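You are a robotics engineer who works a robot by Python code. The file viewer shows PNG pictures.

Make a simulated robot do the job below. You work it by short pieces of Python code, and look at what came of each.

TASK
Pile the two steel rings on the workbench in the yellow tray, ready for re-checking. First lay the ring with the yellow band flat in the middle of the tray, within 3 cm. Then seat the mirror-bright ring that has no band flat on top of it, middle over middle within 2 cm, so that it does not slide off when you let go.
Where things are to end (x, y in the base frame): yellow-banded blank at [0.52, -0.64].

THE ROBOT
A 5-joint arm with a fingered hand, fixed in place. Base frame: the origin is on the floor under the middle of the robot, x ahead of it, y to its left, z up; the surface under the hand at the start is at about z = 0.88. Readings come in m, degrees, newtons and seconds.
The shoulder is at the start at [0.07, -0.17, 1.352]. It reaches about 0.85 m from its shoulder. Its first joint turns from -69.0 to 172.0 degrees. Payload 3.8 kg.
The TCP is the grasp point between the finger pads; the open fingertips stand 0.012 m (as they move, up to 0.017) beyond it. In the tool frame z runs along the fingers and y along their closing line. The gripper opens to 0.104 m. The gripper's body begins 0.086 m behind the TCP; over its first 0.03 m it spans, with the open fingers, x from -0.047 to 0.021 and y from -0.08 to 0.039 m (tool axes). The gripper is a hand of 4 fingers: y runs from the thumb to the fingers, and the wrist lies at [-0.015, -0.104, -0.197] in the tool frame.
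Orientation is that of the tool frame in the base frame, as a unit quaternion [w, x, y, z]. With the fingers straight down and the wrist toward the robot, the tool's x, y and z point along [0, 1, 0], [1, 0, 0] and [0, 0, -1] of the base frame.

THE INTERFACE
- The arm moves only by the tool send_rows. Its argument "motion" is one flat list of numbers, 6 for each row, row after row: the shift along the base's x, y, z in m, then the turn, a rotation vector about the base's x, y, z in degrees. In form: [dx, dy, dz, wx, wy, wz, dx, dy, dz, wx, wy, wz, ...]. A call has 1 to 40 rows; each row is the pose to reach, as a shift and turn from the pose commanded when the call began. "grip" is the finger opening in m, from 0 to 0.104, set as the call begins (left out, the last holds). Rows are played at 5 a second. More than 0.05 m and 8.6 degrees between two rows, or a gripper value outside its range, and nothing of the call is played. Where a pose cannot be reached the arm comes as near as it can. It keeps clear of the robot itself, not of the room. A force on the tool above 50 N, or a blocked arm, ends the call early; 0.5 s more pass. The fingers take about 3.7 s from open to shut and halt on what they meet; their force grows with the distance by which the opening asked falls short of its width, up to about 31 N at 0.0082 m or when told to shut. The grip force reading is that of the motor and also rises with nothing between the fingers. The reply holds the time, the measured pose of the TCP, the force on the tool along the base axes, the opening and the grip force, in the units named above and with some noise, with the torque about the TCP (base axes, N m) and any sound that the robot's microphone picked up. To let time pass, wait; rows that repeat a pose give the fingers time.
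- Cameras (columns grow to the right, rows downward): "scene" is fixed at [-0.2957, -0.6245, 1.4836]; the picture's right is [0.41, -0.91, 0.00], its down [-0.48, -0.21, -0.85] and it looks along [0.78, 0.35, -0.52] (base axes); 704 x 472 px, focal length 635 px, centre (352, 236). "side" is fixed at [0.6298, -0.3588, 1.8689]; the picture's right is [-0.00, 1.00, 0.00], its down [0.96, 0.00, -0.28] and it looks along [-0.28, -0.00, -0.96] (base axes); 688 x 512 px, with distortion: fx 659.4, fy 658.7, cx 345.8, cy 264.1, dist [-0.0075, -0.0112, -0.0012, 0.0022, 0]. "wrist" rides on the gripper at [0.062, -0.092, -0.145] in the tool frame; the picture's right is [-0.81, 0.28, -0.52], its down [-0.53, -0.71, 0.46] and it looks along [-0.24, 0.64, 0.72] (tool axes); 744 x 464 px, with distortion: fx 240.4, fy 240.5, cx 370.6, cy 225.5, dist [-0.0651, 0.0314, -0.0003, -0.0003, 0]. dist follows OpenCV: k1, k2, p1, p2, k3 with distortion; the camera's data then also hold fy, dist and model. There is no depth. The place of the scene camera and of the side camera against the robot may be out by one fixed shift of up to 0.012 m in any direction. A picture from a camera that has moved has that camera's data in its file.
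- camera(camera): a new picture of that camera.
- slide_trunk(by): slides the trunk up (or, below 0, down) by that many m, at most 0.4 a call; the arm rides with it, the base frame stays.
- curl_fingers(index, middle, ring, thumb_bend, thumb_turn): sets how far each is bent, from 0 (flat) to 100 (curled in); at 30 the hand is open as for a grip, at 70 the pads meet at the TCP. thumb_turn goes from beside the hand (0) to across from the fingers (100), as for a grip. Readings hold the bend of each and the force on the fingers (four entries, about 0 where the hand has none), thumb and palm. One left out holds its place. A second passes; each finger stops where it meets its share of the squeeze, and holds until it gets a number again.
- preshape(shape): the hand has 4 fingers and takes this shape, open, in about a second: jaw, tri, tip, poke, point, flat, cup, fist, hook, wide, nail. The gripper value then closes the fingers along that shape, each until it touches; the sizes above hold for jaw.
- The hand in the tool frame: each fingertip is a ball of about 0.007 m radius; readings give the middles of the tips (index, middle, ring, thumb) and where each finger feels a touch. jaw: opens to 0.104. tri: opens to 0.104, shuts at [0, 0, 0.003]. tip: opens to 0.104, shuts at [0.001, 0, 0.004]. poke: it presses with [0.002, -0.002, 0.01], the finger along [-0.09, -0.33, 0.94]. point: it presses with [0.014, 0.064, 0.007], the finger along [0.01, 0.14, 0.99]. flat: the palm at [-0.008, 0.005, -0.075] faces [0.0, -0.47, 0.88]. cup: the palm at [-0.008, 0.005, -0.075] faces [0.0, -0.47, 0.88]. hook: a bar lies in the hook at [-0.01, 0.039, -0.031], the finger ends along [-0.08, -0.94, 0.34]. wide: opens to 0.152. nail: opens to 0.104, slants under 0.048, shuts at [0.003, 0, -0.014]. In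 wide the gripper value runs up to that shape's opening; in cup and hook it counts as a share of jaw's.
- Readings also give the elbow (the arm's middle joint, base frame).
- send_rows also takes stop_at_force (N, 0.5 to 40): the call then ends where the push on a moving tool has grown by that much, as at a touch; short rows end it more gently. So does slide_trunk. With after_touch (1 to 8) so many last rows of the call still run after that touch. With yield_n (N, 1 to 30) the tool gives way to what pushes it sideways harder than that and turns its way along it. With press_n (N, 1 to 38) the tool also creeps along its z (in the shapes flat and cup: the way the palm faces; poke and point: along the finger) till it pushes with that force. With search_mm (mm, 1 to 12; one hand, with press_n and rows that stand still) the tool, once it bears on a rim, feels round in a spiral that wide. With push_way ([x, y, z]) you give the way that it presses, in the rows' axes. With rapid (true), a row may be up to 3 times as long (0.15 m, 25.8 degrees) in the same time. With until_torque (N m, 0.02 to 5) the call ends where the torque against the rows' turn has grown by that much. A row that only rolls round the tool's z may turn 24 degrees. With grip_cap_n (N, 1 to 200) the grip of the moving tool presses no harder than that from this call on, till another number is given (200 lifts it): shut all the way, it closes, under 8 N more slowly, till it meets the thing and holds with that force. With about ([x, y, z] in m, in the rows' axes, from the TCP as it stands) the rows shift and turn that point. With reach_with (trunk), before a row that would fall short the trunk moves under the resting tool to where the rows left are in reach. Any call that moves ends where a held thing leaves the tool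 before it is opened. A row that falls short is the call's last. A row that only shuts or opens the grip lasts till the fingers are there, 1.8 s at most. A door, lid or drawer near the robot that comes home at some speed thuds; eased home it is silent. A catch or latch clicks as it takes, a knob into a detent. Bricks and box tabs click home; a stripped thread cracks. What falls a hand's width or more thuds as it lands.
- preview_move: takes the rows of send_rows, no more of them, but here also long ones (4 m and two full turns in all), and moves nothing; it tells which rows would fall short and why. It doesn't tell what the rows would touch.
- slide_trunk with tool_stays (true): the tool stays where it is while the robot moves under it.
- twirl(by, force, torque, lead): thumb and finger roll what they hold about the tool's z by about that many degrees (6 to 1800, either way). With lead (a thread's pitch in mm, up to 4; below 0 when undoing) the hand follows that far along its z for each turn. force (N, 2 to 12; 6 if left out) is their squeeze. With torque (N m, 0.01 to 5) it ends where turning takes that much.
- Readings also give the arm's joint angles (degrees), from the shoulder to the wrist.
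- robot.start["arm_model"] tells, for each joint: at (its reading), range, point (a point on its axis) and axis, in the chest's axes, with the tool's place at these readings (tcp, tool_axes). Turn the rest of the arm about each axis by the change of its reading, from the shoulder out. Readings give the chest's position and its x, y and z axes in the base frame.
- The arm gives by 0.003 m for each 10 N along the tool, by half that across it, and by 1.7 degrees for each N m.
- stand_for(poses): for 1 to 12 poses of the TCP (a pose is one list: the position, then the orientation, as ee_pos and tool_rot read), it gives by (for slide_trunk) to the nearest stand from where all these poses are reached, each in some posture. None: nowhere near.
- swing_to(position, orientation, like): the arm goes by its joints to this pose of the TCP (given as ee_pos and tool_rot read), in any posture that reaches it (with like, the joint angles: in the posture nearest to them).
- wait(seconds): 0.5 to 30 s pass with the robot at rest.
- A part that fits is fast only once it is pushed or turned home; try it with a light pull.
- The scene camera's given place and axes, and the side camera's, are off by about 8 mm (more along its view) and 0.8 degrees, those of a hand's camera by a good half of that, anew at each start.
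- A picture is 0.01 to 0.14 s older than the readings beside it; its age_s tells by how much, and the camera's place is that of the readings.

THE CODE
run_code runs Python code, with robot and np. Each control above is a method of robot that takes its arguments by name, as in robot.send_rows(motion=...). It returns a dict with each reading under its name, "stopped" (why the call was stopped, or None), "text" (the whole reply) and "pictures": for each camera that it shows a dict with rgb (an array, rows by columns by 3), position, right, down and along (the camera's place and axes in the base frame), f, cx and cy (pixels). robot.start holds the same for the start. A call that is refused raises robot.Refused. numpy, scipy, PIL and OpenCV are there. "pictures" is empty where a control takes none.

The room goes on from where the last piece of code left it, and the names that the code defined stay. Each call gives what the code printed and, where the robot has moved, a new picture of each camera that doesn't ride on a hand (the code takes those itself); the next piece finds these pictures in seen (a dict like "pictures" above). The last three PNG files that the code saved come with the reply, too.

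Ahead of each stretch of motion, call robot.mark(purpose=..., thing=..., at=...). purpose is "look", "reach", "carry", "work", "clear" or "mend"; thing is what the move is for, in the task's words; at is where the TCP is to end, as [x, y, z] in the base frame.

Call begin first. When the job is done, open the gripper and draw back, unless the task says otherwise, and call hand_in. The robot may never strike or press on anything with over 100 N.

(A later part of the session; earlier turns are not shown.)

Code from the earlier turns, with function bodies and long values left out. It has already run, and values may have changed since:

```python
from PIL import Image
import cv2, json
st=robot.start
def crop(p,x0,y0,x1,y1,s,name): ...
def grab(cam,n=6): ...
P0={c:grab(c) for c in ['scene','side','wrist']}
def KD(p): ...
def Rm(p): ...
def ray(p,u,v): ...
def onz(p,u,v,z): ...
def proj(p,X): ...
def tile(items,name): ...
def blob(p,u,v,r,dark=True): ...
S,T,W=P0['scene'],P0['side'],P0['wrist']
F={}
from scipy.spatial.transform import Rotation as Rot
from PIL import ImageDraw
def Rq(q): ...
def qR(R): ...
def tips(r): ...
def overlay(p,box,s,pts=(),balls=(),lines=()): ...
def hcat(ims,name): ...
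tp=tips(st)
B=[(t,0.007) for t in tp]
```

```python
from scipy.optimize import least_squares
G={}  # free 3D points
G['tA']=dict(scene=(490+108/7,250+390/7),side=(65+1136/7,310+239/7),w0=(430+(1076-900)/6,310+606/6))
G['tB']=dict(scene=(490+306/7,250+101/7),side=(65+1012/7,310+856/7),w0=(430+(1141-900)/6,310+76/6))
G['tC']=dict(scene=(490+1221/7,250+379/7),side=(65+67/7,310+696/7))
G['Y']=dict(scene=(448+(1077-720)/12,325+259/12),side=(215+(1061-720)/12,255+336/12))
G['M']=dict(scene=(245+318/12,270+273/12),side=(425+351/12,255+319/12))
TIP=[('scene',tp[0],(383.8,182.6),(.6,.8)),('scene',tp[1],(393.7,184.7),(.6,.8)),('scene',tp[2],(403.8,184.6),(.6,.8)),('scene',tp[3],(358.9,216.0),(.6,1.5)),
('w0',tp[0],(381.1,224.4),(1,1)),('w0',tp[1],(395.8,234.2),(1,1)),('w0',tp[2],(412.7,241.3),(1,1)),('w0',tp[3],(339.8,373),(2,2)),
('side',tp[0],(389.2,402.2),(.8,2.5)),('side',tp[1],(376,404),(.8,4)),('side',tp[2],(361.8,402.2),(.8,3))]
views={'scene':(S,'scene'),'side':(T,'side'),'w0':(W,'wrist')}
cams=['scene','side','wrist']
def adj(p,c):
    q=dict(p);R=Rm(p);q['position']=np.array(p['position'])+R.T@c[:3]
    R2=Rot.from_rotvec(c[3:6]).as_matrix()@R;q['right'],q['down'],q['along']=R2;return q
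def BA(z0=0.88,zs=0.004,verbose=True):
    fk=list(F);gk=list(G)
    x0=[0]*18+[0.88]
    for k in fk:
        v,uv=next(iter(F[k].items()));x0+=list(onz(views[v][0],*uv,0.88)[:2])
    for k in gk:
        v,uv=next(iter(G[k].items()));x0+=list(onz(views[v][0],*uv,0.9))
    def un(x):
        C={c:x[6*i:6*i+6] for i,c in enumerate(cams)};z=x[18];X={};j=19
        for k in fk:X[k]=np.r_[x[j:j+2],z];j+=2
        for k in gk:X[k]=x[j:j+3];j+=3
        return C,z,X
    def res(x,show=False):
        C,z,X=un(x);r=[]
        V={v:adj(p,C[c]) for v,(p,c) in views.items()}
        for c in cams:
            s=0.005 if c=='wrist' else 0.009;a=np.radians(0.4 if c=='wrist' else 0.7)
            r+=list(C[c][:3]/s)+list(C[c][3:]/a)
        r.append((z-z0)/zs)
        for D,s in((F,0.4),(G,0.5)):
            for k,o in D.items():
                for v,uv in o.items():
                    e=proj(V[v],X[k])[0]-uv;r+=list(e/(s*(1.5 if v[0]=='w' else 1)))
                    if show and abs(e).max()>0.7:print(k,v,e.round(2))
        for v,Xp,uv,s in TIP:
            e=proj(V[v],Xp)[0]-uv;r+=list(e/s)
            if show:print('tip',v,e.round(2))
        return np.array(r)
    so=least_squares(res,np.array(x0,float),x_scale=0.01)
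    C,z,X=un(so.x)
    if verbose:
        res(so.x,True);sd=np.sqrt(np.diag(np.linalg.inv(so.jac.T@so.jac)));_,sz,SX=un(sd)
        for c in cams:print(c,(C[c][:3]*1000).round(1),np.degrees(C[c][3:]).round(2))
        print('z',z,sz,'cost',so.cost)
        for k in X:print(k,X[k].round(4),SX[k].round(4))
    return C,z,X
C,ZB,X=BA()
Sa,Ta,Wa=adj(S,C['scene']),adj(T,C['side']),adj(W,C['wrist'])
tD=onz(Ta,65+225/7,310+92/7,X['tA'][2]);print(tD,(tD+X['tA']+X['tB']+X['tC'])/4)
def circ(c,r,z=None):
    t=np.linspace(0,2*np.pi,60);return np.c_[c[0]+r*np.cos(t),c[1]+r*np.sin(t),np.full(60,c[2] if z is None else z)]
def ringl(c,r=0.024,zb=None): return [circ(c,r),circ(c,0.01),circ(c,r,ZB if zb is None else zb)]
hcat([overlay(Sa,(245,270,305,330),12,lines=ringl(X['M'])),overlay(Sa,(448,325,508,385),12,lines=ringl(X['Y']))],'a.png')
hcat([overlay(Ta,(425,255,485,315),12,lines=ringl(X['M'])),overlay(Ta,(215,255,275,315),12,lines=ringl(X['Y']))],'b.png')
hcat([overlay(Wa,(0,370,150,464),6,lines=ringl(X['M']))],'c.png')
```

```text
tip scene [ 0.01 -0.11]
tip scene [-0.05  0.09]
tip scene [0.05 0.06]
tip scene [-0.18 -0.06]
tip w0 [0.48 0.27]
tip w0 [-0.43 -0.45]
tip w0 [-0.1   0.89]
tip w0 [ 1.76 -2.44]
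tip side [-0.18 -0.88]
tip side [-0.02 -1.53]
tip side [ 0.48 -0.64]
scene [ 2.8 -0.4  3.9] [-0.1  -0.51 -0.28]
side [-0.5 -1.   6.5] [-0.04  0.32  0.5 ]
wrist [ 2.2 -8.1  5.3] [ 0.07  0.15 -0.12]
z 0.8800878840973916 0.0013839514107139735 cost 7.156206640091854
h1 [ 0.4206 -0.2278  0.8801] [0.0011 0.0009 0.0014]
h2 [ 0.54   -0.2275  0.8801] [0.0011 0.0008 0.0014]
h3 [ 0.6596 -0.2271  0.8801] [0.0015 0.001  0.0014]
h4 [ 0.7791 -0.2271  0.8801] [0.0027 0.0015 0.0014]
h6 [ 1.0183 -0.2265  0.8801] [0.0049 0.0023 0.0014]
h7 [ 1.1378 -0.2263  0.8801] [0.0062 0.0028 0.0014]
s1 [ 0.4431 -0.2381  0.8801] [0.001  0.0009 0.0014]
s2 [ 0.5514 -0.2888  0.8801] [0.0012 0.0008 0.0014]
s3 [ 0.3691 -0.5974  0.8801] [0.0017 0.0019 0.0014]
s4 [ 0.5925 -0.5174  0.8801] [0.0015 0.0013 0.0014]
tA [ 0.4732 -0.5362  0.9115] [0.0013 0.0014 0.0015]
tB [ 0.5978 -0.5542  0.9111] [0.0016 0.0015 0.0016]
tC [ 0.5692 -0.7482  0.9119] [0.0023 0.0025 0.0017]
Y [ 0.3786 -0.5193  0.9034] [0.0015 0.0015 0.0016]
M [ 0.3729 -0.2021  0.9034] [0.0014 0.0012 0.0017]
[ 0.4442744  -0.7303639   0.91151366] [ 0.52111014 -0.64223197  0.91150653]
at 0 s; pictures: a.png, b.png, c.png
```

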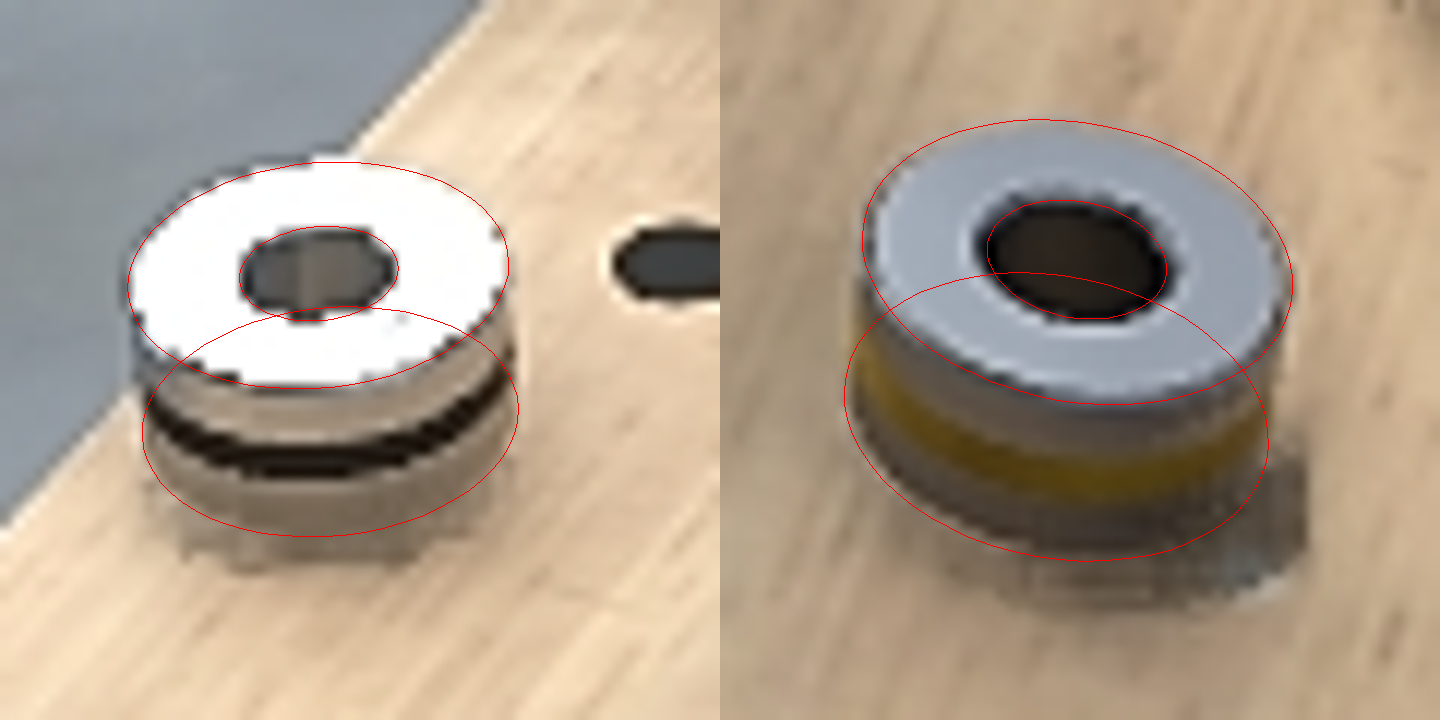

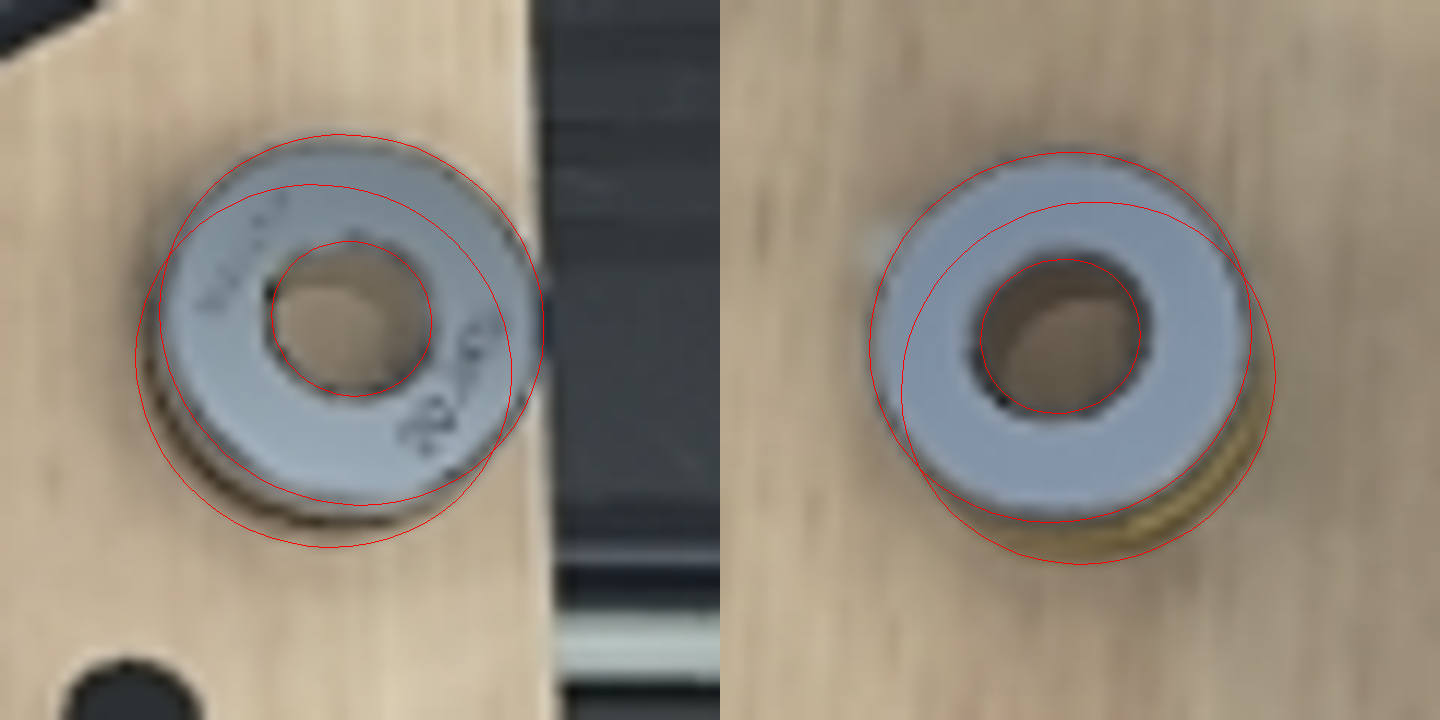

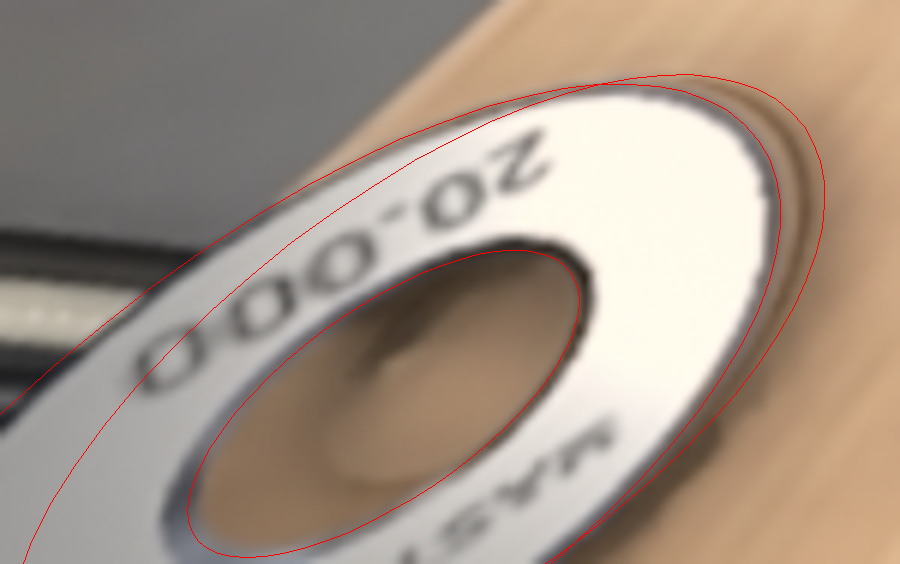

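```python
AM=st['arm_model'];q0=np.array(AM['at']);JI=[0,1,3,5,6]
TA=np.array(AM['tool_axes']).T;u_,s_,v_=np.linalg.svd(TA);TA=u_@v_
CH0=np.array(st['chest position'])
def FK(q5,dz=0,full=False):
    R=np.eye(3);t=np.zeros(3);pts=[]
    for qi,j in zip(q5,JI):
        a=np.array(AM['axis'][j]);a/=np.linalg.norm(a);p=np.array(AM['point'][j])
        pts.append(R@p+t+[0,0,CH0[2]+dz])
        Rj=Rot.from_rotvec(a*np.radians(qi-q0[j])).as_matrix()
        t=t+R@(p-Rj@p);R=R@Rj
    P=R@np.array(AM['tcp'])+t+[0,0,CH0[2]+dz]
    return (P,R@TA,pts) if full else (P,R@TA)
lo=np.array([AM['range'][j][0] for j in JI]);hi=np.array([AM['range'][j][1] for j in JI])
R0=np.array([[0,1,0],[1,0,0],[0,0,-1.]]).T
def Rz(a):return Rot.from_euler('z',a,degrees=True).as_matrix()
def yawof(R):return np.degrees(np.arctan2(R[1,1],R[0,1]))
def IKdown(P,dz=0,qi=None,zdir=(0,0,-1)):
    def f(q):
        p,R=FK(q,dz);return np.r_[(p-P)*1000,(R[:,2]-zdir)*300]
    so=least_squares(f,q0[JI] if qi is None else qi,bounds=(lo,hi));return so.x,so.cost
rng=np.random.default_rng(0)
PY=np.array([0.3786,-0.5193,0.895]);PM=np.array([0.3729,-0.2021,0.895]);PT=np.array([0.521,-0.642,0.898])
for nm,P in(('start',np.array(st['ee_pos'])),('Y',PY),('Yup',PY+[0,0,.07]),('Tup',PT+[0,0,.07]),('T',PT),('M',PM),('Mup',PM+[0,0,.07])):
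    for dz in(0.1,0,-0.1,-0.2):
        sols=[]
        for k in range(10):
            q,c=IKdown(P,dz,None if k==0 else rng.uniform(lo,hi))
            if c<0.5 and not any(abs(q-s).max()<1 for s in sols):sols.append(q)
        print(nm,dz,[(round(yawof(FK(q,dz)[1]),1),q.round(0).tolist()) for q in sols])
```

```text
start 0.1 [(np.float64(-32.9), [7.0, 21.0, 107.0, -83.0, 36.0])]
start 0 [(np.float64(0.0), [-53.0, 139.0, 115.0, -25.0, 139.0]), (np.float64(-39.0), [16.0, 23.0, 118.0, -104.0, 38.0])]
start -0.1 [(np.float64(47.0), [-37.0, 131.0, 102.0, 24.0, 97.0])]
start -0.2 [(np.float64(63.7), [-29.0, 136.0, 92.0, 49.0, 91.0])]
Y 0.1 [(np.float64(-78.3), [-5.0, 37.0, 80.0, -69.0, 84.0]), (np.float64(-155.4), [29.0, 30.0, 36.0, -96.0, 133.0])]
Y 0 []
Y -0.1 [(np.float64(64.5), [-59.0, 109.0, 67.0, 58.0, 54.0])]
Y -0.2 []
Yup 0.1 []
Yup 0 [(np.float64(44.8), [-56.0, 103.0, 74.0, 41.0, 65.0])]
Yup -0.1 []
Yup -0.2 []
Tup 0.1 [(np.float64(-71.0), [42.0, 38.0, 22.0, -45.0, 50.0])]
Tup 0 [(np.float64(-84.4), [38.0, 42.0, 48.0, -74.0, 61.0])]
Tup -0.1 [(np.float64(-17.6), [-60.0, 120.0, 56.0, 22.0, 134.0]), (np.float64(-88.2), [44.0, 46.0, 58.0, -90.0, 59.0])]
Tup -0.2 [(np.float64(1.9), [-52.0, 120.0, 43.0, 48.0, 118.0])]
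T 0.1 []
T 0 [(np.float64(-76.5), [38.0, 39.0, 34.0, -57.0, 56.0])]
T -0.1 [(np.float64(-86.4), [39.0, 43.0, 51.0, -80.0, 61.0])]
T -0.2 [(np.float64(-10.2), [-57.0, 119.0, 53.0, 30.0, 127.0]), (np.float64(-87.7), [46.0, 46.0, 60.0, -93.0, 57.0])]
M 0.1 [(np.float64(-6.8), [-20.0, 7.0, 109.0, -53.0, 12.0])]
M 0 [(np.float64(-9.2), [-19.0, 10.0, 129.0, -74.0, 15.0])]
M -0.1 [(np.float64(-12.8), [-9.0, 11.0, 144.0, -99.0, 18.0])]
M -0.2 [(np.float64(78.9), [-37.0, 134.0, 127.0, 18.0, 73.0])]
Mup 0.1 [(np.float64(-8.3), [-20.0, 9.0, 123.0, -67.0, 14.0])]
Mup 0 [(np.float64(-11.6), [-13.0, 11.0, 140.0, -91.0, 17.0])]
Mup -0.1 [(np.float64(51.5), [-41.0, 127.0, 136.0, -10.0, 88.0])]
Mup -0.2 [(np.float64(96.7), [-28.0, 141.0, 122.0, 39.0, 67.0])]
at 0 s; pictures: none, as the robot has not moved
```

```python
def IKyaw(xy,yaw,qi=None,h0=1.0):
    Rt=Rz(yaw)@R0
    def f(x):
        p,R=FK(x[:5]);return np.r_[(p-[xy[0],xy[1],x[5]])*1000,Rot.from_matrix(R@Rt.T).as_rotvec()*300]
    so=least_squares(f,np.r_[q0[JI] if qi is None else qi,h0],bounds=(np.r_[lo-15,0.5],np.r_[hi+15,1.6]),x_scale=[1,1,1,1,1,.01]);return so.x,so.cost
for nm,P in(('Y',PY),('T',PT),('M',PM),('mid YT',(PY+PT)/2),('mid MT',(PM+PT)/2)):
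    print(nm)
    for yaw in range(-45,61,10):
        x,c=IKyaw(P[:2],yaw)
        if c<.5: print('  ',yaw,'h %.3f'%x[5],x[:5].round(0),'OK' if ((x[:5]>lo)&(x[:5]<hi)).all() else '--', FK(x[:5],0,True)[2][2].round(2))
def tri(obs):
    A=np.zeros((3,3));b=np.zeros(3)
    for p,u,v in obs:
        o,d=ray(p,u,v);M=np.eye(3)-np.outer(d,d);A+=M;b+=M@o
    return np.linalg.solve(A,b)
print('pencil',tri([(Sa,639.5,279),(Ta,92,264)]),'marker',tri([(Sa,669.5,315),(Ta,72,266)]),'red',tri([(Sa,636,321),(Ta,99,239)]),'cup',onz(Ta,107,278,0.885))
print('granite',onz(Sa,466,245,ZB),onz(Sa,582,270,ZB),'column',onz(Sa,574,219,0.93))
```

```text
Y
   -45 h 0.884 [-77. 119.  99. -38. 161.] -- [ 0.24 -0.47  1.36]
   -35 h 0.910 [-64. 106. 101. -32. 137.] OK [ 0.17 -0.5   1.37]
   -25 h 0.914 [-58.  99.  99. -24. 119.] OK [ 0.13 -0.5   1.35]
   -15 h 0.914 [-55.  95.  96. -15. 107.] OK [ 0.11 -0.51  1.34]
   -5 h 0.914 [-53.  93.  93.  -6.  97.] OK [ 0.1  -0.51  1.34]
   5 h 0.919 [-53.  93.  89.   4.  89.] OK [ 0.1  -0.51  1.34]
   15 h 0.926 [-53.  95.  85.  14.  83.] OK [ 0.11 -0.51  1.35]
   25 h 0.937 [-54.  97.  82.  23.  77.] OK [ 0.12 -0.51  1.35]
   35 h 0.950 [-55. 100.  78.  33.  71.] OK [ 0.13 -0.5   1.36]
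   45 h 0.965 [-56. 103.  74.  42.  65.] OK [ 0.15 -0.5   1.37]
   55 h 0.981 [-57. 106.  71.  50.  60.] OK [ 0.16 -0.5   1.38]
T
   -35 h 1.000 [-73. 125.  57.   8. 157.] -- [ 0.26 -0.45  1.38]
   -25 h 1.040 [-65. 121.  57.  15. 143.] OK [ 0.24 -0.46  1.4 ]
   -15 h 1.078 [-59. 119.  55.  25. 132.] OK [ 0.23 -0.47  1.41]
   -5 h 1.123 [-55. 119.  49.  37. 123.] OK [ 0.22 -0.47  1.42]
   5 h 1.202 [-51. 121.  38.  55. 117.] OK [ 0.23 -0.46  1.44]
M
   -5 h 1.023 [-62. 161. 147. -66. 165.] -- [ 0.37 -0.28  1.48]
   5 h 1.070 [-48. 148. 150. -54. 145.] -- [ 0.31 -0.35  1.52]
   15 h 1.077 [-43. 139. 149. -45. 128.] -- [ 0.27 -0.39  1.52]
   25 h 1.073 [-42. 132. 146. -35. 114.] -- [ 0.24 -0.42  1.5 ]
   35 h 1.068 [-41. 129. 142. -26. 102.] OK [ 0.23 -0.43  1.49]
   45 h 1.065 [-41. 127. 138. -16.  93.] OK [ 0.23 -0.44  1.49]
   55 h 1.066 [-41. 128. 135.  -6.  86.] OK [ 0.23 -0.44  1.49]
mid YT
   -35 h 0.935 [-69. 118.  82. -14. 149.] -- [ 0.23 -0.47  1.38]
   -25 h 0.958 [-62. 112.  82.  -8. 133.] OK [ 0.19 -0.48  1.39]
   -15 h 0.972 [-57. 108.  80.   1. 120.] OK [ 0.17 -0.49  1.38]
   -5 h 0.985 [-54. 106.  76.  10. 110.] OK [ 0.16 -0.5   1.38]
   5 h 1.001 [-52. 106.  73.  21. 102.] OK [ 0.16 -0.5   1.39]
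   15 h 1.021 [-51. 107.  68.  31.  95.] OK [ 0.17 -0.49  1.39]
   25 h 1.046 [-51. 108.  63.  43.  89.] OK [ 0.17 -0.49  1.4 ]
   35 h 1.078 [-50. 111.  57.  54.  83.] OK [ 0.18 -0.49  1.41]
   45 h 1.121 [-50. 114.  51.  67.  78.] OK [ 0.19 -0.48  1.42]
   55 h 1.198 [-48. 119.  40.  85.  75.] OK [ 0.21 -0.47  1.44]
mid MT
   -25 h 0.936 [-67. 127. 108. -37. 149.] -- [ 0.27 -0.44  1.4 ]
   -15 h 0.960 [-59. 119. 109. -29. 131.] OK [ 0.23 -0.47  1.41]
   -5 h 0.969 [-54. 114. 108. -21. 118.] OK [ 0.2  -0.48  1.41]
   5 h 0.974 [-52. 111. 105. -12. 107.] OK [ 0.18 -0.49  1.4 ]
   15 h 0.979 [-51. 110. 101.  -2.  98.] OK [ 0.18 -0.49  1.4 ]
   25 h 0.986 [-50. 110.  98.   8.  90.] OK [ 0.18 -0.49  1.4 ]
   35 h 0.996 [-50. 111.  94.  18.  84.] OK [ 0.18 -0.49  1.41]
   45 h 1.009 [-50. 114.  90.  27.  78.] OK [ 0.19 -0.48  1.42]
   55 h 1.024 [-50. 116.  86.  37.  72.] OK [ 0.2  -0.47  1.42]
pencil [ 0.39465856 -0.69036785  1.05396481] marker [ 0.38772647 -0.73110379  1.01902206] red [ 0.3514471  -0.69570777  1.02570521] cup [ 0.36833459 -0.7336165   0.885     ]
granite [ 0.66116135 -0.43002739  0.88008788] [ 0.66255498 -0.62754816  0.88008788] column [ 0.7401506  -0.59629054  0.93      ]
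at 0 s; pictures: none, as the robot has not moved
```

```python
cur=np.array(st['ee_pos'])
def pv(rows):
    r=robot.preview_move(motion=[float(v) for v in np.ravel(rows)]);print(r['text']);return r
g=np.array([0.3786,-0.5193,0.903])
for yaw in (0,20):
    r=pv([np.r_[g+[0,0,dz]-cur,0,0,yaw] for dz in (0.09,0.07,0.05,0.03,0.015,0,-0.02,-0.04)])
print(r.keys())
def pose(P,yaw):return [float(v) for v in P]+qR(Rz(yaw)@R0)
for nm,ps in (('Y',[pose(g,0)]),('Y2',[pose(g,0),pose(g+[0,0,.05],0)]),('T',[pose([.521,-.642,.906],-15)]),('T2',[pose([.521,-.642,.906],-15),pose([.521,-.642,.96],-15)]),('M',[pose([.3729,-.2021,.903],45)]),('M2',[pose([.3729,-.2021,.903],45),pose([.3729,-.2021,.95],45)])):
    print(nm,robot.stand_for(poses=ps)['text'])
```

```text
would fall short: row 1, 2, 3, 4, 5, 6, 7, 8 (row 1: the arm can't take that pose from this posture; short by 0.23 m and 0.0 degrees; no clear posture reaches the last pose from here; with reach_with the robot looks for a place from which the rows are in reach)
fingertips at the last pose, as now bent (base frame): [[0.437, -0.513, 0.86], [0.438, -0.53, 0.859], [0.438, -0.547, 0.863], [0.32, -0.519, 0.861]]
would fall short: row 1, 2, 3, 4, 5, 6, 7, 8 (row 1: the arm can't take that pose from this posture; short by 0.218 m and 18.0 degrees; no clear posture reaches the last pose from here; with reach_with the robot looks for a place from which the rows are in reach)
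fingertips at the last pose, as now bent (base frame): [[0.431, -0.493, 0.86], [0.438, -0.509, 0.859], [0.444, -0.525, 0.863], [0.323, -0.539, 0.861]]
dict_keys(['stopped', 'text', 'would fall short', 'fingertips at the last pose, as now bent (base frame)', 'pictures'])
Y by: None
Y2 by: None
T by: None
T2 by: None
M by: None
M2 by: None
at 0 s; pictures: scene, side
```

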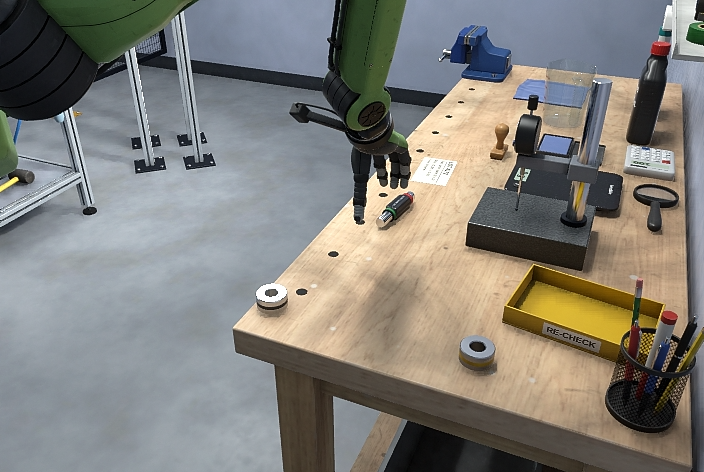

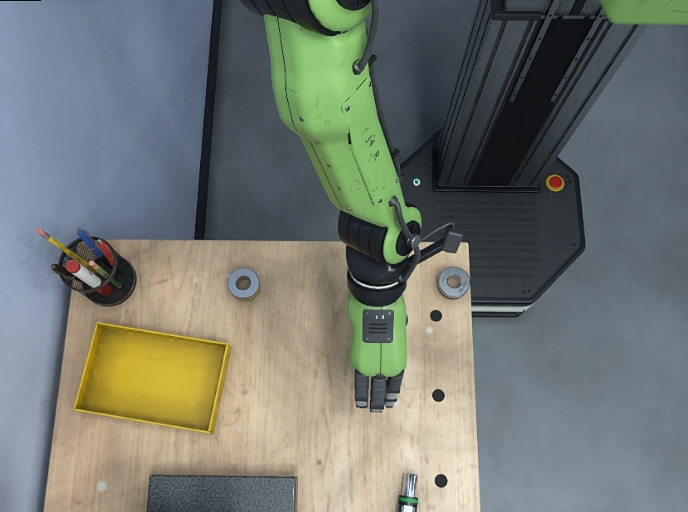

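```python
def pvs(rows):
    r=robot.preview_move(motion=[float(v) for v in np.ravel(rows)]);return r['text'].split('\n')[0]
for ax,stp in ((2,.004),(2,-.004),(0,.004),(1,-.004),(5,1),(3,1),(4,1)):
    rows=np.zeros((15,6));rows[:,ax]=stp*np.arange(1,16);print(ax,stp,pvs(rows))
x,c=IKyaw(g[:2],40);print(x)
rows=[]
for s in np.linspace(0,1,13)[1:]:
    p,R=FK(q0[JI]*(1-s)+x[:5]*s);rows.append(np.r_[p-cur,np.degrees(Rot.from_matrix(R@R0.T).as_rotvec())])
print(np.round(rows,3));print(pvs(rows))
```

```text
2 0.004 would fall short: row 2, 3, 4, 5, 6, 7, 8, 9, 10, 11, 12, 13, 14, 15 (row 2: the arm can't take that pose from this posture; short by 0.005 m and 0.0 degrees; no clear posture reaches the last pose from here; with reach_with the robot looks for a place from which the rows are in reach)
2 -0.004 would fall short: row 2, 3, 4, 5, 6, 7, 8, 9, 10, 11, 12, 13, 14, 15 (row 2: the arm can't take that pose from this posture; short by 0.005 m and 0.0 degrees; no clear posture reaches the last pose from here; with reach_with the robot looks for a place from which the rows are in reach)
0 0.004 would fall short: row 6, 7, 8, 9, 10, 11, 12, 13, 14, 15 (row 6: the arm can't take that pose from this posture; short by 0.006 m and 1.0 degrees; no clear posture reaches the last pose from here; it does with the tool turned by [-21.0, -21.0, 0.0] degrees about the base axes; with reach_with the robot looks for a place from which the rows are in reach)
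1 -0.004 would fall short: row 7, 8, 9, 10, 11, 12, 13, 14, 15 (row 7: the arm can't take that pose from this posture; short by 0.005 m and 0.0 degrees; no clear posture reaches the last pose from here; with reach_with the robot looks for a place from which the rows are in reach)
5 1 would fall short: row 5, 6, 7, 8, 9, 10, 11, 12, 13, 14, 15 (row 5: the arm can't take that pose from this posture; short by 0.003 m and 2.0 degrees; no clear posture reaches the last pose from here; it does with the tool turned by [-14.0, -4.0, 0.0] degrees about the base axes; with reach_with the robot looks for a place from which the rows are in reach)
3 1 would fall short: row 4, 5, 6, 7, 8, 9, 10, 11, 12, 13, 14, 15 (row 4: the arm can't take that pose from this posture; short by 0.003 m and 2.0 degrees; no clear posture reaches the last pose from here; it does with the tool turned by [-15.0, 0.0, 0.0] degrees about the base axes; with reach_with the robot looks for a place from which the rows are in reach)
4 1 would fall short: row 4, 5, 6, 7, 8, 9, 10, 11, 12, 13, 14, 15 (row 4: the arm can't take that pose from this posture; short by 0.003 m and 3.0 degrees; no clear posture reaches the last pose from here; it does with the tool turned by [0.0, -15.0, 0.0] degrees about the base axes; with reach_with the robot looks for a place from which the rows are in reach)
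[-55.30391094 101.05755117  76.04737374  37.17624896  68.18714339
   0.95768619]
[[-2.0000e-03 -1.7000e-02 -7.0000e-03 -5.7100e-01  1.5640e+00  3.0080e+00]
 [-6.0000e-03 -3.5000e-02 -1.3000e-02 -9.3900e-01  2.8950e+00  6.1480e+00]
 [-1.1000e-02 -5.3000e-02 -1.9000e-02 -1.1490e+00  3.9750e+00  9.3960e+00]
 [-1.7000e-02 -7.1000e-02 -2.5000e-02 -1.2220e+00  4.7840e+00  1.2733e+01]
 [-2.5000e-02 -8.9000e-02 -3.1000e-02 -1.1820e+00  5.3030e+00  1.6139e+01]
 [-3.5000e-02 -1.0700e-01 -3.7000e-02 -1.0540e+00  5.5180e+00  1.9591e+01]
 [-4.6000e-02 -1.2500e-01 -4.3000e-02 -8.6500e-01  5.4160e+00  2.3067e+01]
 [-5.8000e-02 -1.4200e-01 -4.9000e-02 -6.4300e-01  4.9890e+00  2.6544e+01]
 [-7.3000e-02 -1.5900e-01 -5.4000e-02 -4.1600e-01  4.2330e+00  3.0000e+01]
 [-8.8000e-02 -1.7500e-01 -6.0000e-02 -2.1400e-01  3.1470e+00  3.3410e+01]
 [-1.0600e-01 -1.9100e-01 -6.5000e-02 -6.5000e-02  1.7340e+00  3.6751e+01]
 [-1.2500e-01 -2.0500e-01 -7.1000e-02 -0.0000e+00  0.0000e+00  4.0000e+01]]
every row is in reach
at 0 s; pictures: scene, side
```

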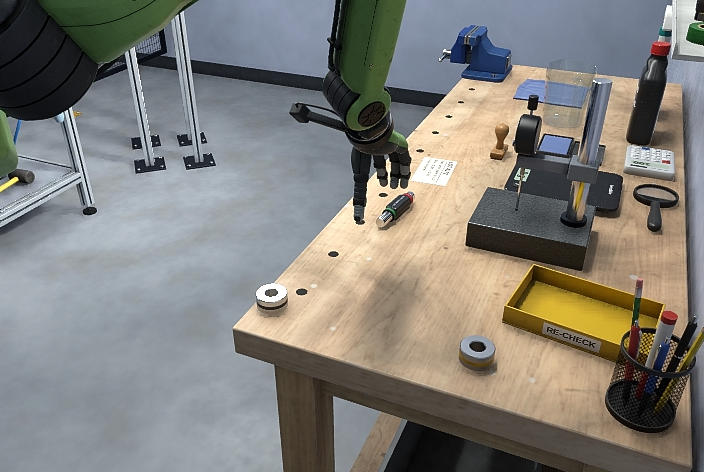

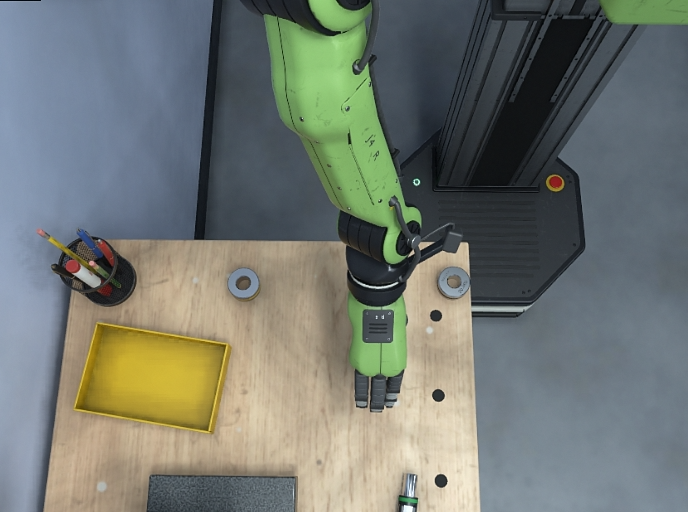

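```python
from scipy.interpolate import CubicSpline
state=dict(P=cur.copy(),R=R0.copy(),r=st)
def show(r):
    state['r']=r;R=Rq(r['tool_rot'])
    print(r['text']);print('stopped',r['stopped'],'yaw %.1f tilt %.2f'%(yawof(R),np.degrees(np.arccos(-R[2,2]))));print()
def dznow():return state['r']['chest position'][2]-CH0[2]
def qnow():return np.array(state['r']['joint angles'])[JI]
def IKnear(P,yaw,dz,qi,wy=0.5):
    Rt=Rz(yaw)@R0
    def f(q):
        p,R=FK(q,dz);return np.r_[(p-P)*1e4,np.degrees(Rot.from_matrix(R@Rt.T).as_rotvec())*[1,1,wy]*0.3]
    return least_squares(f,np.clip(qi,lo+1.1,hi-1.1),bounds=(lo+1,hi-1)).x
def bez(cp,n):
    from math import comb
    cp=np.array(cp,float);m=len(cp)-1;t=np.linspace(0,1,400)
    Bz=sum(comb(m,i)*(t**i*(1-t)**(m-i))[:,None]*cp[i] for i in range(m+1))
    L=np.r_[0,np.cumsum(np.linalg.norm(np.diff(Bz[:,:3],axis=0),axis=1))]
    s=(1-np.cos(np.pi*np.arange(1,n+1)/n))/2
    return np.array([np.interp(s*L[-1],L,Bz[:,k]) for k in range(cp.shape[1])]).T
def plan(wp,dz=None,qi=None,P=None,R=None,wy=0.5,verbose=True):
    dz=dznow() if dz is None else dz;q=qnow() if qi is None else qi
    P=state['P'] if P is None else P;R=state['R'] if R is None else R
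    rows=[];pp,Rp=P,R
    for w in wp:
        q=IKnear(w[:3],w[3],dz,q,wy);p,Rr,pts=FK(q,dz,True)
        rows.append(np.r_[p-P,np.degrees(Rot.from_matrix(Rr@R.T).as_rotvec())])
        if verbose:print(p.round(4),'yaw %.1f tilt %.1f step %.3f %.1f'%(yawof(Rr),np.degrees(np.arccos(min(1,-Rr[2,2]))),np.linalg.norm(p-pp),np.degrees(Rot.from_matrix(Rr@Rp.T).magnitude())),q.round(0),'wrist',pts[3].round(3))
        pp,Rp=p,Rr
    return np.array(rows)
def send(rows,**k):
    rows=np.array(rows,float)
    r=robot.send_rows(motion=[float(v) for v in rows.ravel()],**k)
    if r['stopped'] is None:
        state['P']=state['P']+rows[-1,:3];state['R']=Rot.from_rotvec(np.radians(rows[-1,3:])).as_matrix()@state['R']
    else:
        state['P']=np.array(r['ee_pos']);state['R']=Rq(r['tool_rot'])
    show(r);return r
x,c=IKyaw(g[:2],32);hY=x[5]
wp=bez([[*cur,0],[0.45,-0.42,1.0,16],[0.39,-0.505,hY+0.015,30],[g[0],g[1],hY,32]],11)
rows=plan(wp);print(pvs(rows))
assert 'every row' in pvs(rows)
robot.mark(purpose='reach',thing='ring with the yellow band',at=[0.3786,-0.5193,0.903])
show(robot.preshape(shape='tri'))
r=send(rows,grip=0.072)
P1={c:grab(c,4) for c in ['scene','side','wrist']}
A1={c:adj(P1[c],C[c]) for c in P1};B=[(t,0.007) for t in tips(r)]
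hcat([overlay(A1['wrist'],(250,180,550,440),4,balls=B,lines=ringl(X['Y']))],'a.png')
hcat([overlay(A1['scene'],(410,230,560,390),6,balls=B,lines=ringl(X['Y']))],'b.png')
```

```text
[ 0.5008 -0.3192  1.027 ] yaw 0.5 tilt 0.1 step 0.005 0.5 [-53. 138. 115. -25. 137.] wrist [ 0.397 -0.335  1.224]
[ 0.4942 -0.3321  1.0234] yaw 2.2 tilt 0.3 step 0.015 1.7 [-52. 134. 114. -22. 132.] wrist [ 0.391 -0.351  1.221]
[ 0.4834 -0.3524  1.0174] yaw 5.6 tilt 0.1 step 0.024 3.4 [-51. 127. 112. -18. 122.] wrist [ 0.381 -0.377  1.215]
[ 0.4692 -0.378   1.0093] yaw 11.6 tilt 1.8 step 0.030 6.3 [-48. 116. 109. -11. 107.] wrist [ 0.364 -0.417  1.203]
[ 0.4525 -0.4068  0.9994] yaw 3.1 tilt 10.2 step 0.035 13.0 [-45. 104. 115. -28.  98.] wrist [ 0.321 -0.408  1.18 ]
[ 0.4346 -0.4362  0.9883] yaw -3.9 tilt 14.4 step 0.036 9.3 [-46.  99. 117. -39.  95.] wrist [ 0.302 -0.403  1.166]
[ 0.417  -0.4638  0.9768] yaw -8.4 tilt 17.6 step 0.035 6.4 [-47.  96. 117. -45.  93.] wrist [ 0.291 -0.408  1.153]
[ 0.4013 -0.4875  0.9658] yaw -11.2 tilt 19.9 step 0.030 4.6 [-48.  94. 115. -48.  91.] wrist [ 0.283 -0.415  1.141]
[ 0.389  -0.5053  0.9562] yaw -12.7 tilt 21.5 step 0.024 2.9 [-49.  93. 113. -48.  90.] wrist [ 0.277 -0.424  1.132]
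[ 0.3812 -0.516   0.9491] yaw -13.1 tilt 22.2 step 0.015 1.5 [-50.  92. 112. -48.  90.] wrist [ 0.274 -0.431  1.126]
[ 0.3786 -0.5193  0.9462] yaw -13.0 tilt 22.3 step 0.005 0.5 [-50.  92. 111. -47.  89.] wrist [ 0.273 -0.434  1.124]
every row is in reach
time: 0.9
ee_pos: [0.5031, -0.3147, 1.0282]
tool_rot: [0.0, 0.707, 0.707, 0.0]
wrist_force: [0.0, -0.4, -0.2]
wrist_torque: [0.02, 0.02, -0.01]
grip_width: 0.1023
grip_force: 0.1
shape: tri
bend: [31.0, 30.0, 92.0, 30.0, 97.0]
finger forces: [0.0, 0.0, 0.0, 0.1, 0.1, 0.1]
fingertips: [[0.0093, 0.0581, 0.0024], [-0.0088, 0.0594, 0.0045], [-0.0255, -0.0074, -0.0495], [-0.0001, -0.0586, 0.002]]
joint angles: [-53.0, 139.5, 0.0, 115.2, 0.0, -25.2, 139.5]
elbow: [0.2966, -0.3914, 1.4822]
trunk travel left (down, up): [-0.804, 0.136]
chest position: [0.0006, 0.0001, 1.3517]
chest axes: [[1.0, 0.0, 0.0], [0.0, 1.0, 0.0002], [0.0, -0.0002, 1.0]]
code10:6: RuntimeWarning: invalid value encountered in arccos
  print(r['text']);print('stopped',r['stopped'],'yaw %.1f tilt %.2f'%(yawof(R),np.degrees(np.arccos(-R[2,2]))));print()
stopped None yaw 0.0 tilt nan

Traceback (most recent call last):
  File "code10", line 45, in <module>
    r=send(rows,grip=0.072)
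  File "code10", line 33, in send
    r=robot.send_rows(motion=[float(v) for v in rows.ravel()],**k)
Refused: row 5 steps farther than a row can; nothing moved
at 1 s; pictures: scene, side
```

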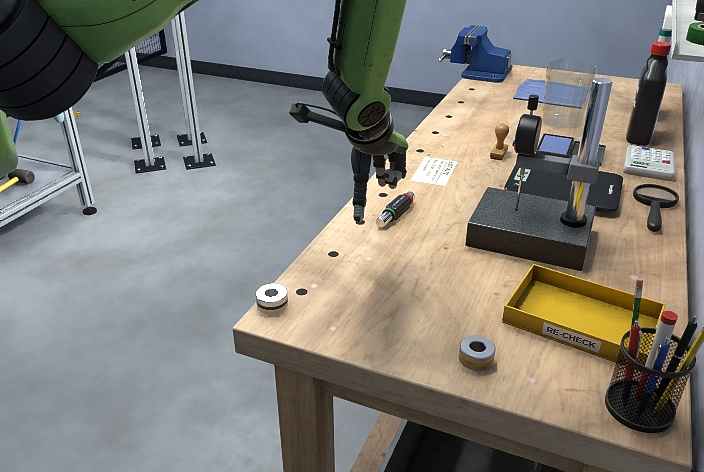

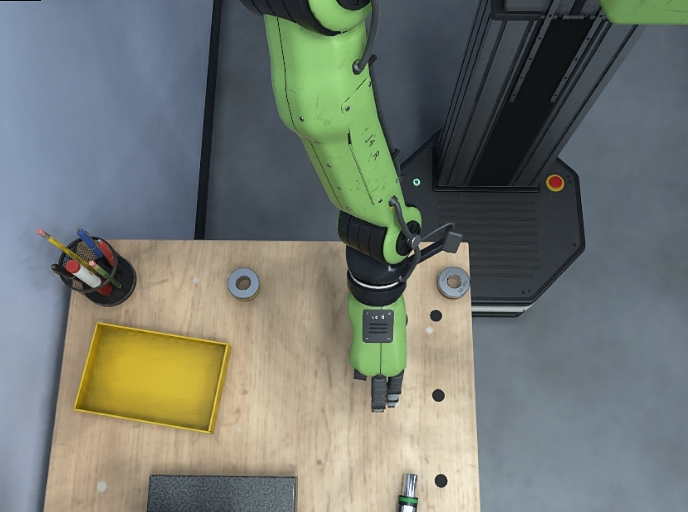

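```python
def show(r):
    state['r']=r;R=Rq(r['tool_rot'])
    print(r['text']);print('stopped',r['stopped'],'yaw %.1f tilt %.2f'%(yawof(R),np.degrees(np.arccos(min(1,-R[2,2])))));print()
def IKnear(P,yaw,dz,qi,wy=0.5):
    Rt=Rz(yaw)@R0;q=np.array(qi,float)
    def f(q):
        p,R=FK(q,dz);return np.r_[(p-P)*1e4,np.degrees(Rot.from_matrix(R@Rt.T).as_rotvec())*[1,1,wy],5*np.maximum(0,q-(hi-2)),5*np.minimum(0,q-(lo+2))]
    for it in range(80):
        e=f(q);J=np.array([(f(q+1e-4*np.eye(5)[i])-e)/1e-4 for i in range(5)]).T
        d=-np.linalg.lstsq(J,e,rcond=None)[0];d*=min(0.7,2/abs(d).max());q=q+d
        if abs(d).max()<1e-3:break
    return q
rows=plan(wp,wy=1);print(pvs(rows))
def sv(q):
    p,R=FK(q);J=[]
    for i in range(5):
        p2,R2=FK(q+1e-3*np.eye(5)[i]);J.append(np.r_[p2-p,0.2*Rot.from_matrix(R2@R.T).as_rotvec()]/np.radians(1e-3))
    return np.linalg.svd(np.array(J).T)[1].round(3)
print(sv(q0[JI]),sv(x[:5]))
print('carry Y->T')
xT,c=IKyaw([.521,-.641],-20);dzY=0.903-hY;print(xT,dzY)
wp2=bez([[g[0],g[1],.903,32],[g[0],g[1],.965,32],[.44,-.57,xT[5]+dzY,5],[.521,-.641,xT[5]+dzY,-20]],14)
_=plan(wp2,dz=dzY,qi=x[:5],P=g,R=Rz(32)@R0,wy=1)
```

```text
[ 0.5008 -0.3192  1.027 ] yaw 0.6 tilt 0.1 step 0.005 0.6 [-53. 138. 115. -24. 137.] wrist [ 0.397 -0.335  1.225]
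[ 0.4942 -0.3321  1.0234] yaw 2.5 tilt 0.4 step 0.015 1.9 [-52. 134. 114. -22. 132.] wrist [ 0.392 -0.351  1.221]
[ 0.4834 -0.3524  1.0174] yaw 5.7 tilt 0.1 step 0.024 3.2 [-51. 127. 112. -18. 122.] wrist [ 0.381 -0.377  1.215]
[ 0.4692 -0.378   1.0093] yaw 10.3 tilt 2.1 step 0.030 5.1 [-48. 116. 110. -12. 108.] wrist [ 0.362 -0.414  1.203]
[ 0.4525 -0.4068  0.9994] yaw 18.2 tilt 7.0 step 0.035 10.1 [-47. 108.  99.   8.  98.] wrist [ 0.356 -0.477  1.188]
[ 0.4346 -0.4362  0.9883] yaw 23.2 tilt 7.9 step 0.036 5.3 [-49. 105.  92.  20.  92.] wrist [ 0.348 -0.518  1.178]
[ 0.4171 -0.4638  0.9768] yaw 26.8 tilt 6.8 step 0.035 3.7 [-51. 103.  86.  26.  86.] wrist [ 0.335 -0.547  1.168]
[ 0.4013 -0.4875  0.9658] yaw 29.4 tilt 4.8 step 0.030 3.3 [-52. 101.  82.  29.  81.] wrist [ 0.321 -0.568  1.159]
[ 0.389  -0.5053  0.9562] yaw 31.1 tilt 2.6 step 0.024 2.8 [-53. 100.  80.  31.  76.] wrist [ 0.309 -0.581  1.151]
[ 0.3812 -0.516   0.9492] yaw 31.9 tilt 0.8 step 0.015 2.0 [-54.  99.  79.  30.  74.] wrist [ 0.301 -0.586  1.146]
[ 0.3786 -0.5193  0.9462] yaw 32.0 tilt 0.0 step 0.005 0.8 [-54.  99.  79.  30.  73.] wrist [ 0.298 -0.587  1.143]
every row is in reach
[0.771 0.395 0.273 0.102 0.091] [0.672 0.566 0.251 0.122 0.116]
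carry Y->T
[-61.68822326 120.03285137  56.71286708  19.54395777 136.97648308
   1.05771861] -0.04320064824811021
[ 0.3787 -0.5193  0.906 ] yaw 32.4 tilt 0.8 step 0.003 0.9 [-54.  99.  78.  32.  73.] wrist [ 0.299 -0.591  1.103]
[ 0.3794 -0.5199  0.9148] yaw 33.1 tilt 3.0 step 0.009 2.2 [-54.  99.  76.  36.  74.] wrist [ 0.302 -0.599  1.109]
[ 0.3822 -0.5223  0.9285] yaw 33.1 tilt 5.6 step 0.014 2.7 [-53. 100.  74.  41.  77.] wrist [ 0.307 -0.611  1.12 ]
[ 0.3888 -0.5278  0.9453] yaw 31.5 tilt 8.1 step 0.019 2.9 [-52. 101.  71.  45.  80.] wrist [ 0.314 -0.622  1.134]
[ 0.4    -0.5372  0.9627] yaw 28.0 tilt 9.7 step 0.023 3.9 [-51. 102.  68.  47.  86.] wrist [ 0.323 -0.631  1.15 ]
[ 0.4151 -0.5499  0.9784] yaw 22.5 tilt 10.3 step 0.025 5.5 [-50. 103.  66.  46.  92.] wrist [ 0.332 -0.638  1.167]
[ 0.4329 -0.5649  0.9913] yaw 15.7 tilt 9.8 step 0.027 6.9 [-50. 105.  65.  43.  99.] wrist [ 0.342 -0.64   1.182]
[ 0.4517 -0.581   1.001 ] yaw 8.2 tilt 8.4 step 0.027 7.7 [-50. 107.  64.  38. 106.] wrist [ 0.354 -0.639  1.193]
[ 0.4703 -0.5969  1.0075] yaw 0.6 tilt 6.4 step 0.025 7.9 [-51. 109.  63.  32. 113.] wrist [ 0.366 -0.635  1.202]
[ 0.4871 -0.6115  1.0115] yaw -6.4 tilt 4.2 step 0.023 7.4 [-53. 112.  63.  27. 119.] wrist [ 0.379 -0.629  1.207]
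[ 0.5014 -0.6238  1.0135] yaw -12.3 tilt 2.3 step 0.019 6.2 [-56. 115.  61.  22. 126.] wrist [ 0.394 -0.624  1.21 ]
[ 0.5121 -0.6332  1.0143] yaw -16.6 tilt 1.0 step 0.014 4.5 [-59. 118.  59.  20. 132.] wrist [ 0.406 -0.621  1.211]
[ 0.5187 -0.639   1.0145] yaw -19.1 tilt 0.2 step 0.009 2.7 [-61. 119.  57.  20. 136.] wrist [ 0.415 -0.62   1.212]
[ 0.521  -0.641   1.0145] yaw -20.0 tilt 0.0 step 0.003 0.9 [-62. 120.  57.  20. 137.] wrist [ 0.418 -0.619  1.212]
at 1 s; pictures: scene, side
```

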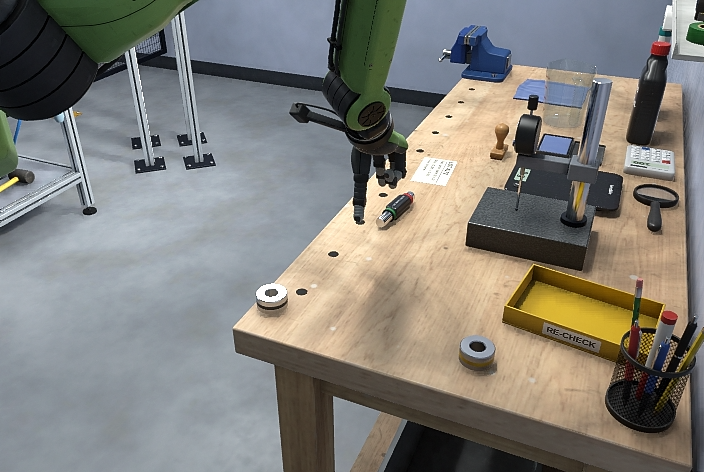

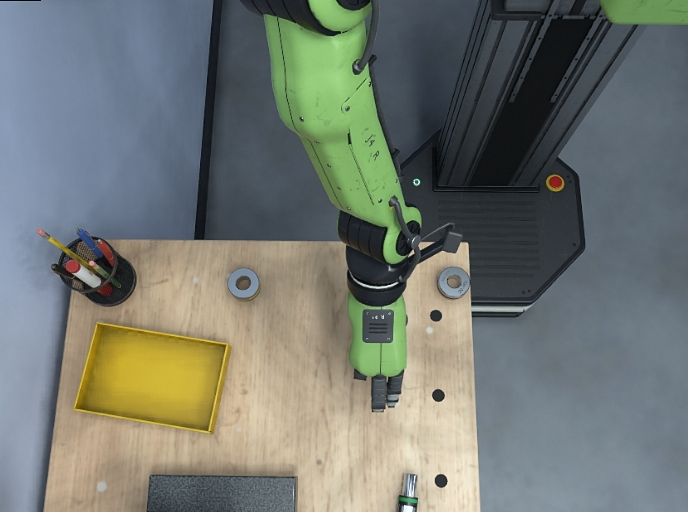

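```python
def rows_from_q(Q,dz=None,verbose=True):
    dz=dznow() if dz is None else dz;P,R=state['P'],state['R'];pp,Rp=P,R;rows=[]
    for q in Q:
        p,Rr,pts=FK(q,dz,True);rows.append(np.r_[p-P,np.degrees(Rot.from_matrix(Rr@R.T).as_rotvec())])
        if verbose:print(p.round(4),'yaw %.1f tilt %.1f step %.3f %.1f'%(yawof(Rr),np.degrees(np.arccos(min(1,-Rr[2,2]))),np.linalg.norm(p-pp),np.degrees(Rot.from_matrix(Rr@Rp.T).magnitude())),np.round(q),'wrist',pts[3].round(3))
        pp,Rp=p,Rr
    return np.array(rows)
def ease(n):return (1-np.cos(np.pi*np.arange(1,n+1)/n))/2
rows=rows_from_q([q0[JI]*(1-s)+x[:5]*s for s in ease(11)])
assert 'every row' in pvs(rows) and np.linalg.norm(state['P']+rows[-1,:3]-[g[0],g[1],hY])<1e-3
robot.mark(purpose='reach',thing='ring with the yellow band',at=[0.3786,-0.5193,0.903])
r=send(rows,grip=0.072)
P1={c:grab(c,4) for c in ['scene','side','wrist']};r1=r
A1={c:adj(P1[c],C[c]) for c in P1};B=[(t,0.007) for t in tips(r)]
hcat([overlay(A1['wrist'],(250,180,550,440),4,balls=B,lines=ringl(X['Y']))],'a.png')
hcat([overlay(A1['scene'],(410,230,560,390),6,balls=B,lines=ringl(X['Y']))],'b.png')
```

```text
[ 0.5028 -0.3184  1.0267] yaw 0.6 tilt 0.3 step 0.004 0.7 [-53. 139. 114. -24. 138.] wrist [ 0.4   -0.334  1.225]
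[ 0.5013 -0.3311  1.0222] yaw 2.3 tilt 1.3 step 0.014 1.9 [-53. 136. 112. -21. 134.] wrist [ 0.402 -0.349  1.222]
[ 0.4974 -0.3514  1.0151] yaw 5.1 tilt 2.5 step 0.022 3.0 [-53. 132. 109. -16. 128.] wrist [ 0.403 -0.373  1.217]
[ 0.4897 -0.3778  1.006 ] yaw 8.8 tilt 3.6 step 0.029 3.9 [-53. 128. 105.  -9. 120.] wrist [ 0.401 -0.405  1.21 ]
[ 0.4771 -0.4079  0.9953] yaw 13.3 tilt 4.3 step 0.034 4.5 [-54. 122. 100.  -2. 111.] wrist [ 0.393 -0.442  1.2  ]
[ 0.4594 -0.4386  0.9837] yaw 18.0 tilt 4.3 step 0.037 4.7 [-54. 116.  94.   6. 101.] wrist [ 0.379 -0.481  1.188]
[ 0.4381 -0.4668  0.9722] yaw 22.6 tilt 3.7 step 0.037 4.6 [-54. 111.  90.  14.  92.] wrist [ 0.36  -0.517  1.176]
[ 0.416  -0.4898  0.9617] yaw 26.5 tilt 2.5 step 0.034 4.1 [-54. 106.  85.  20.  84.] wrist [ 0.338 -0.547  1.163]
[ 0.3966 -0.5063  0.9534] yaw 29.5 tilt 1.3 step 0.027 3.3 [-54. 102.  82.  26.  78.] wrist [ 0.317 -0.57   1.153]
[ 0.3833 -0.5161  0.948 ] yaw 31.4 tilt 0.4 step 0.017 2.1 [-54. 100.  80.  29.  74.] wrist [ 0.303 -0.583  1.146]
[ 0.3786 -0.5193  0.9462] yaw 32.0 tilt 0.0 step 0.006 0.7 [-54.  99.  79.  30.  73.] wrist [ 0.298 -0.587  1.143]
time: 3.6
ee_pos: [0.3791, -0.5197, 0.9463]
tool_rot: [-0.002, 0.486, 0.874, 0.001]
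wrist_force: [-0.1, 0.4, -1.1]
wrist_torque: [0.01, 0.01, 0.0]
grip_width: 0.0712
grip_force: 0.2
shape: tri
bend: [42.0, 43.0, 95.0, 43.0, 99.0]
finger forces: [0.0, 0.0, 0.1, 0.0, 0.0, 0.0]
fingertips: [[0.0089, 0.0428, 0.0042], [-0.0097, 0.0433, 0.0036], [-0.0249, -0.0071, -0.0551], [-0.0001, -0.0437, 0.0029]]
joint angles: [-54.5, 98.7, 0.0, 79.0, 0.0, 29.9, 72.8]
elbow: [0.1294, -0.5047, 1.358]
joints allow a turn about the tool's z of: [0.0, 0.0]
trunk travel left (down, up): [-0.804, 0.136]
chest position: [0.0009, 0.0002, 1.3517]
chest axes: [[1.0, 0.0, -0.0002], [0.0, 1.0, 0.0002], [0.0002, -0.0002, 1.0]]
stopped None yaw 31.8 tilt 0.26
at 4 s; pictures: scene, side, a.png, b.png
```

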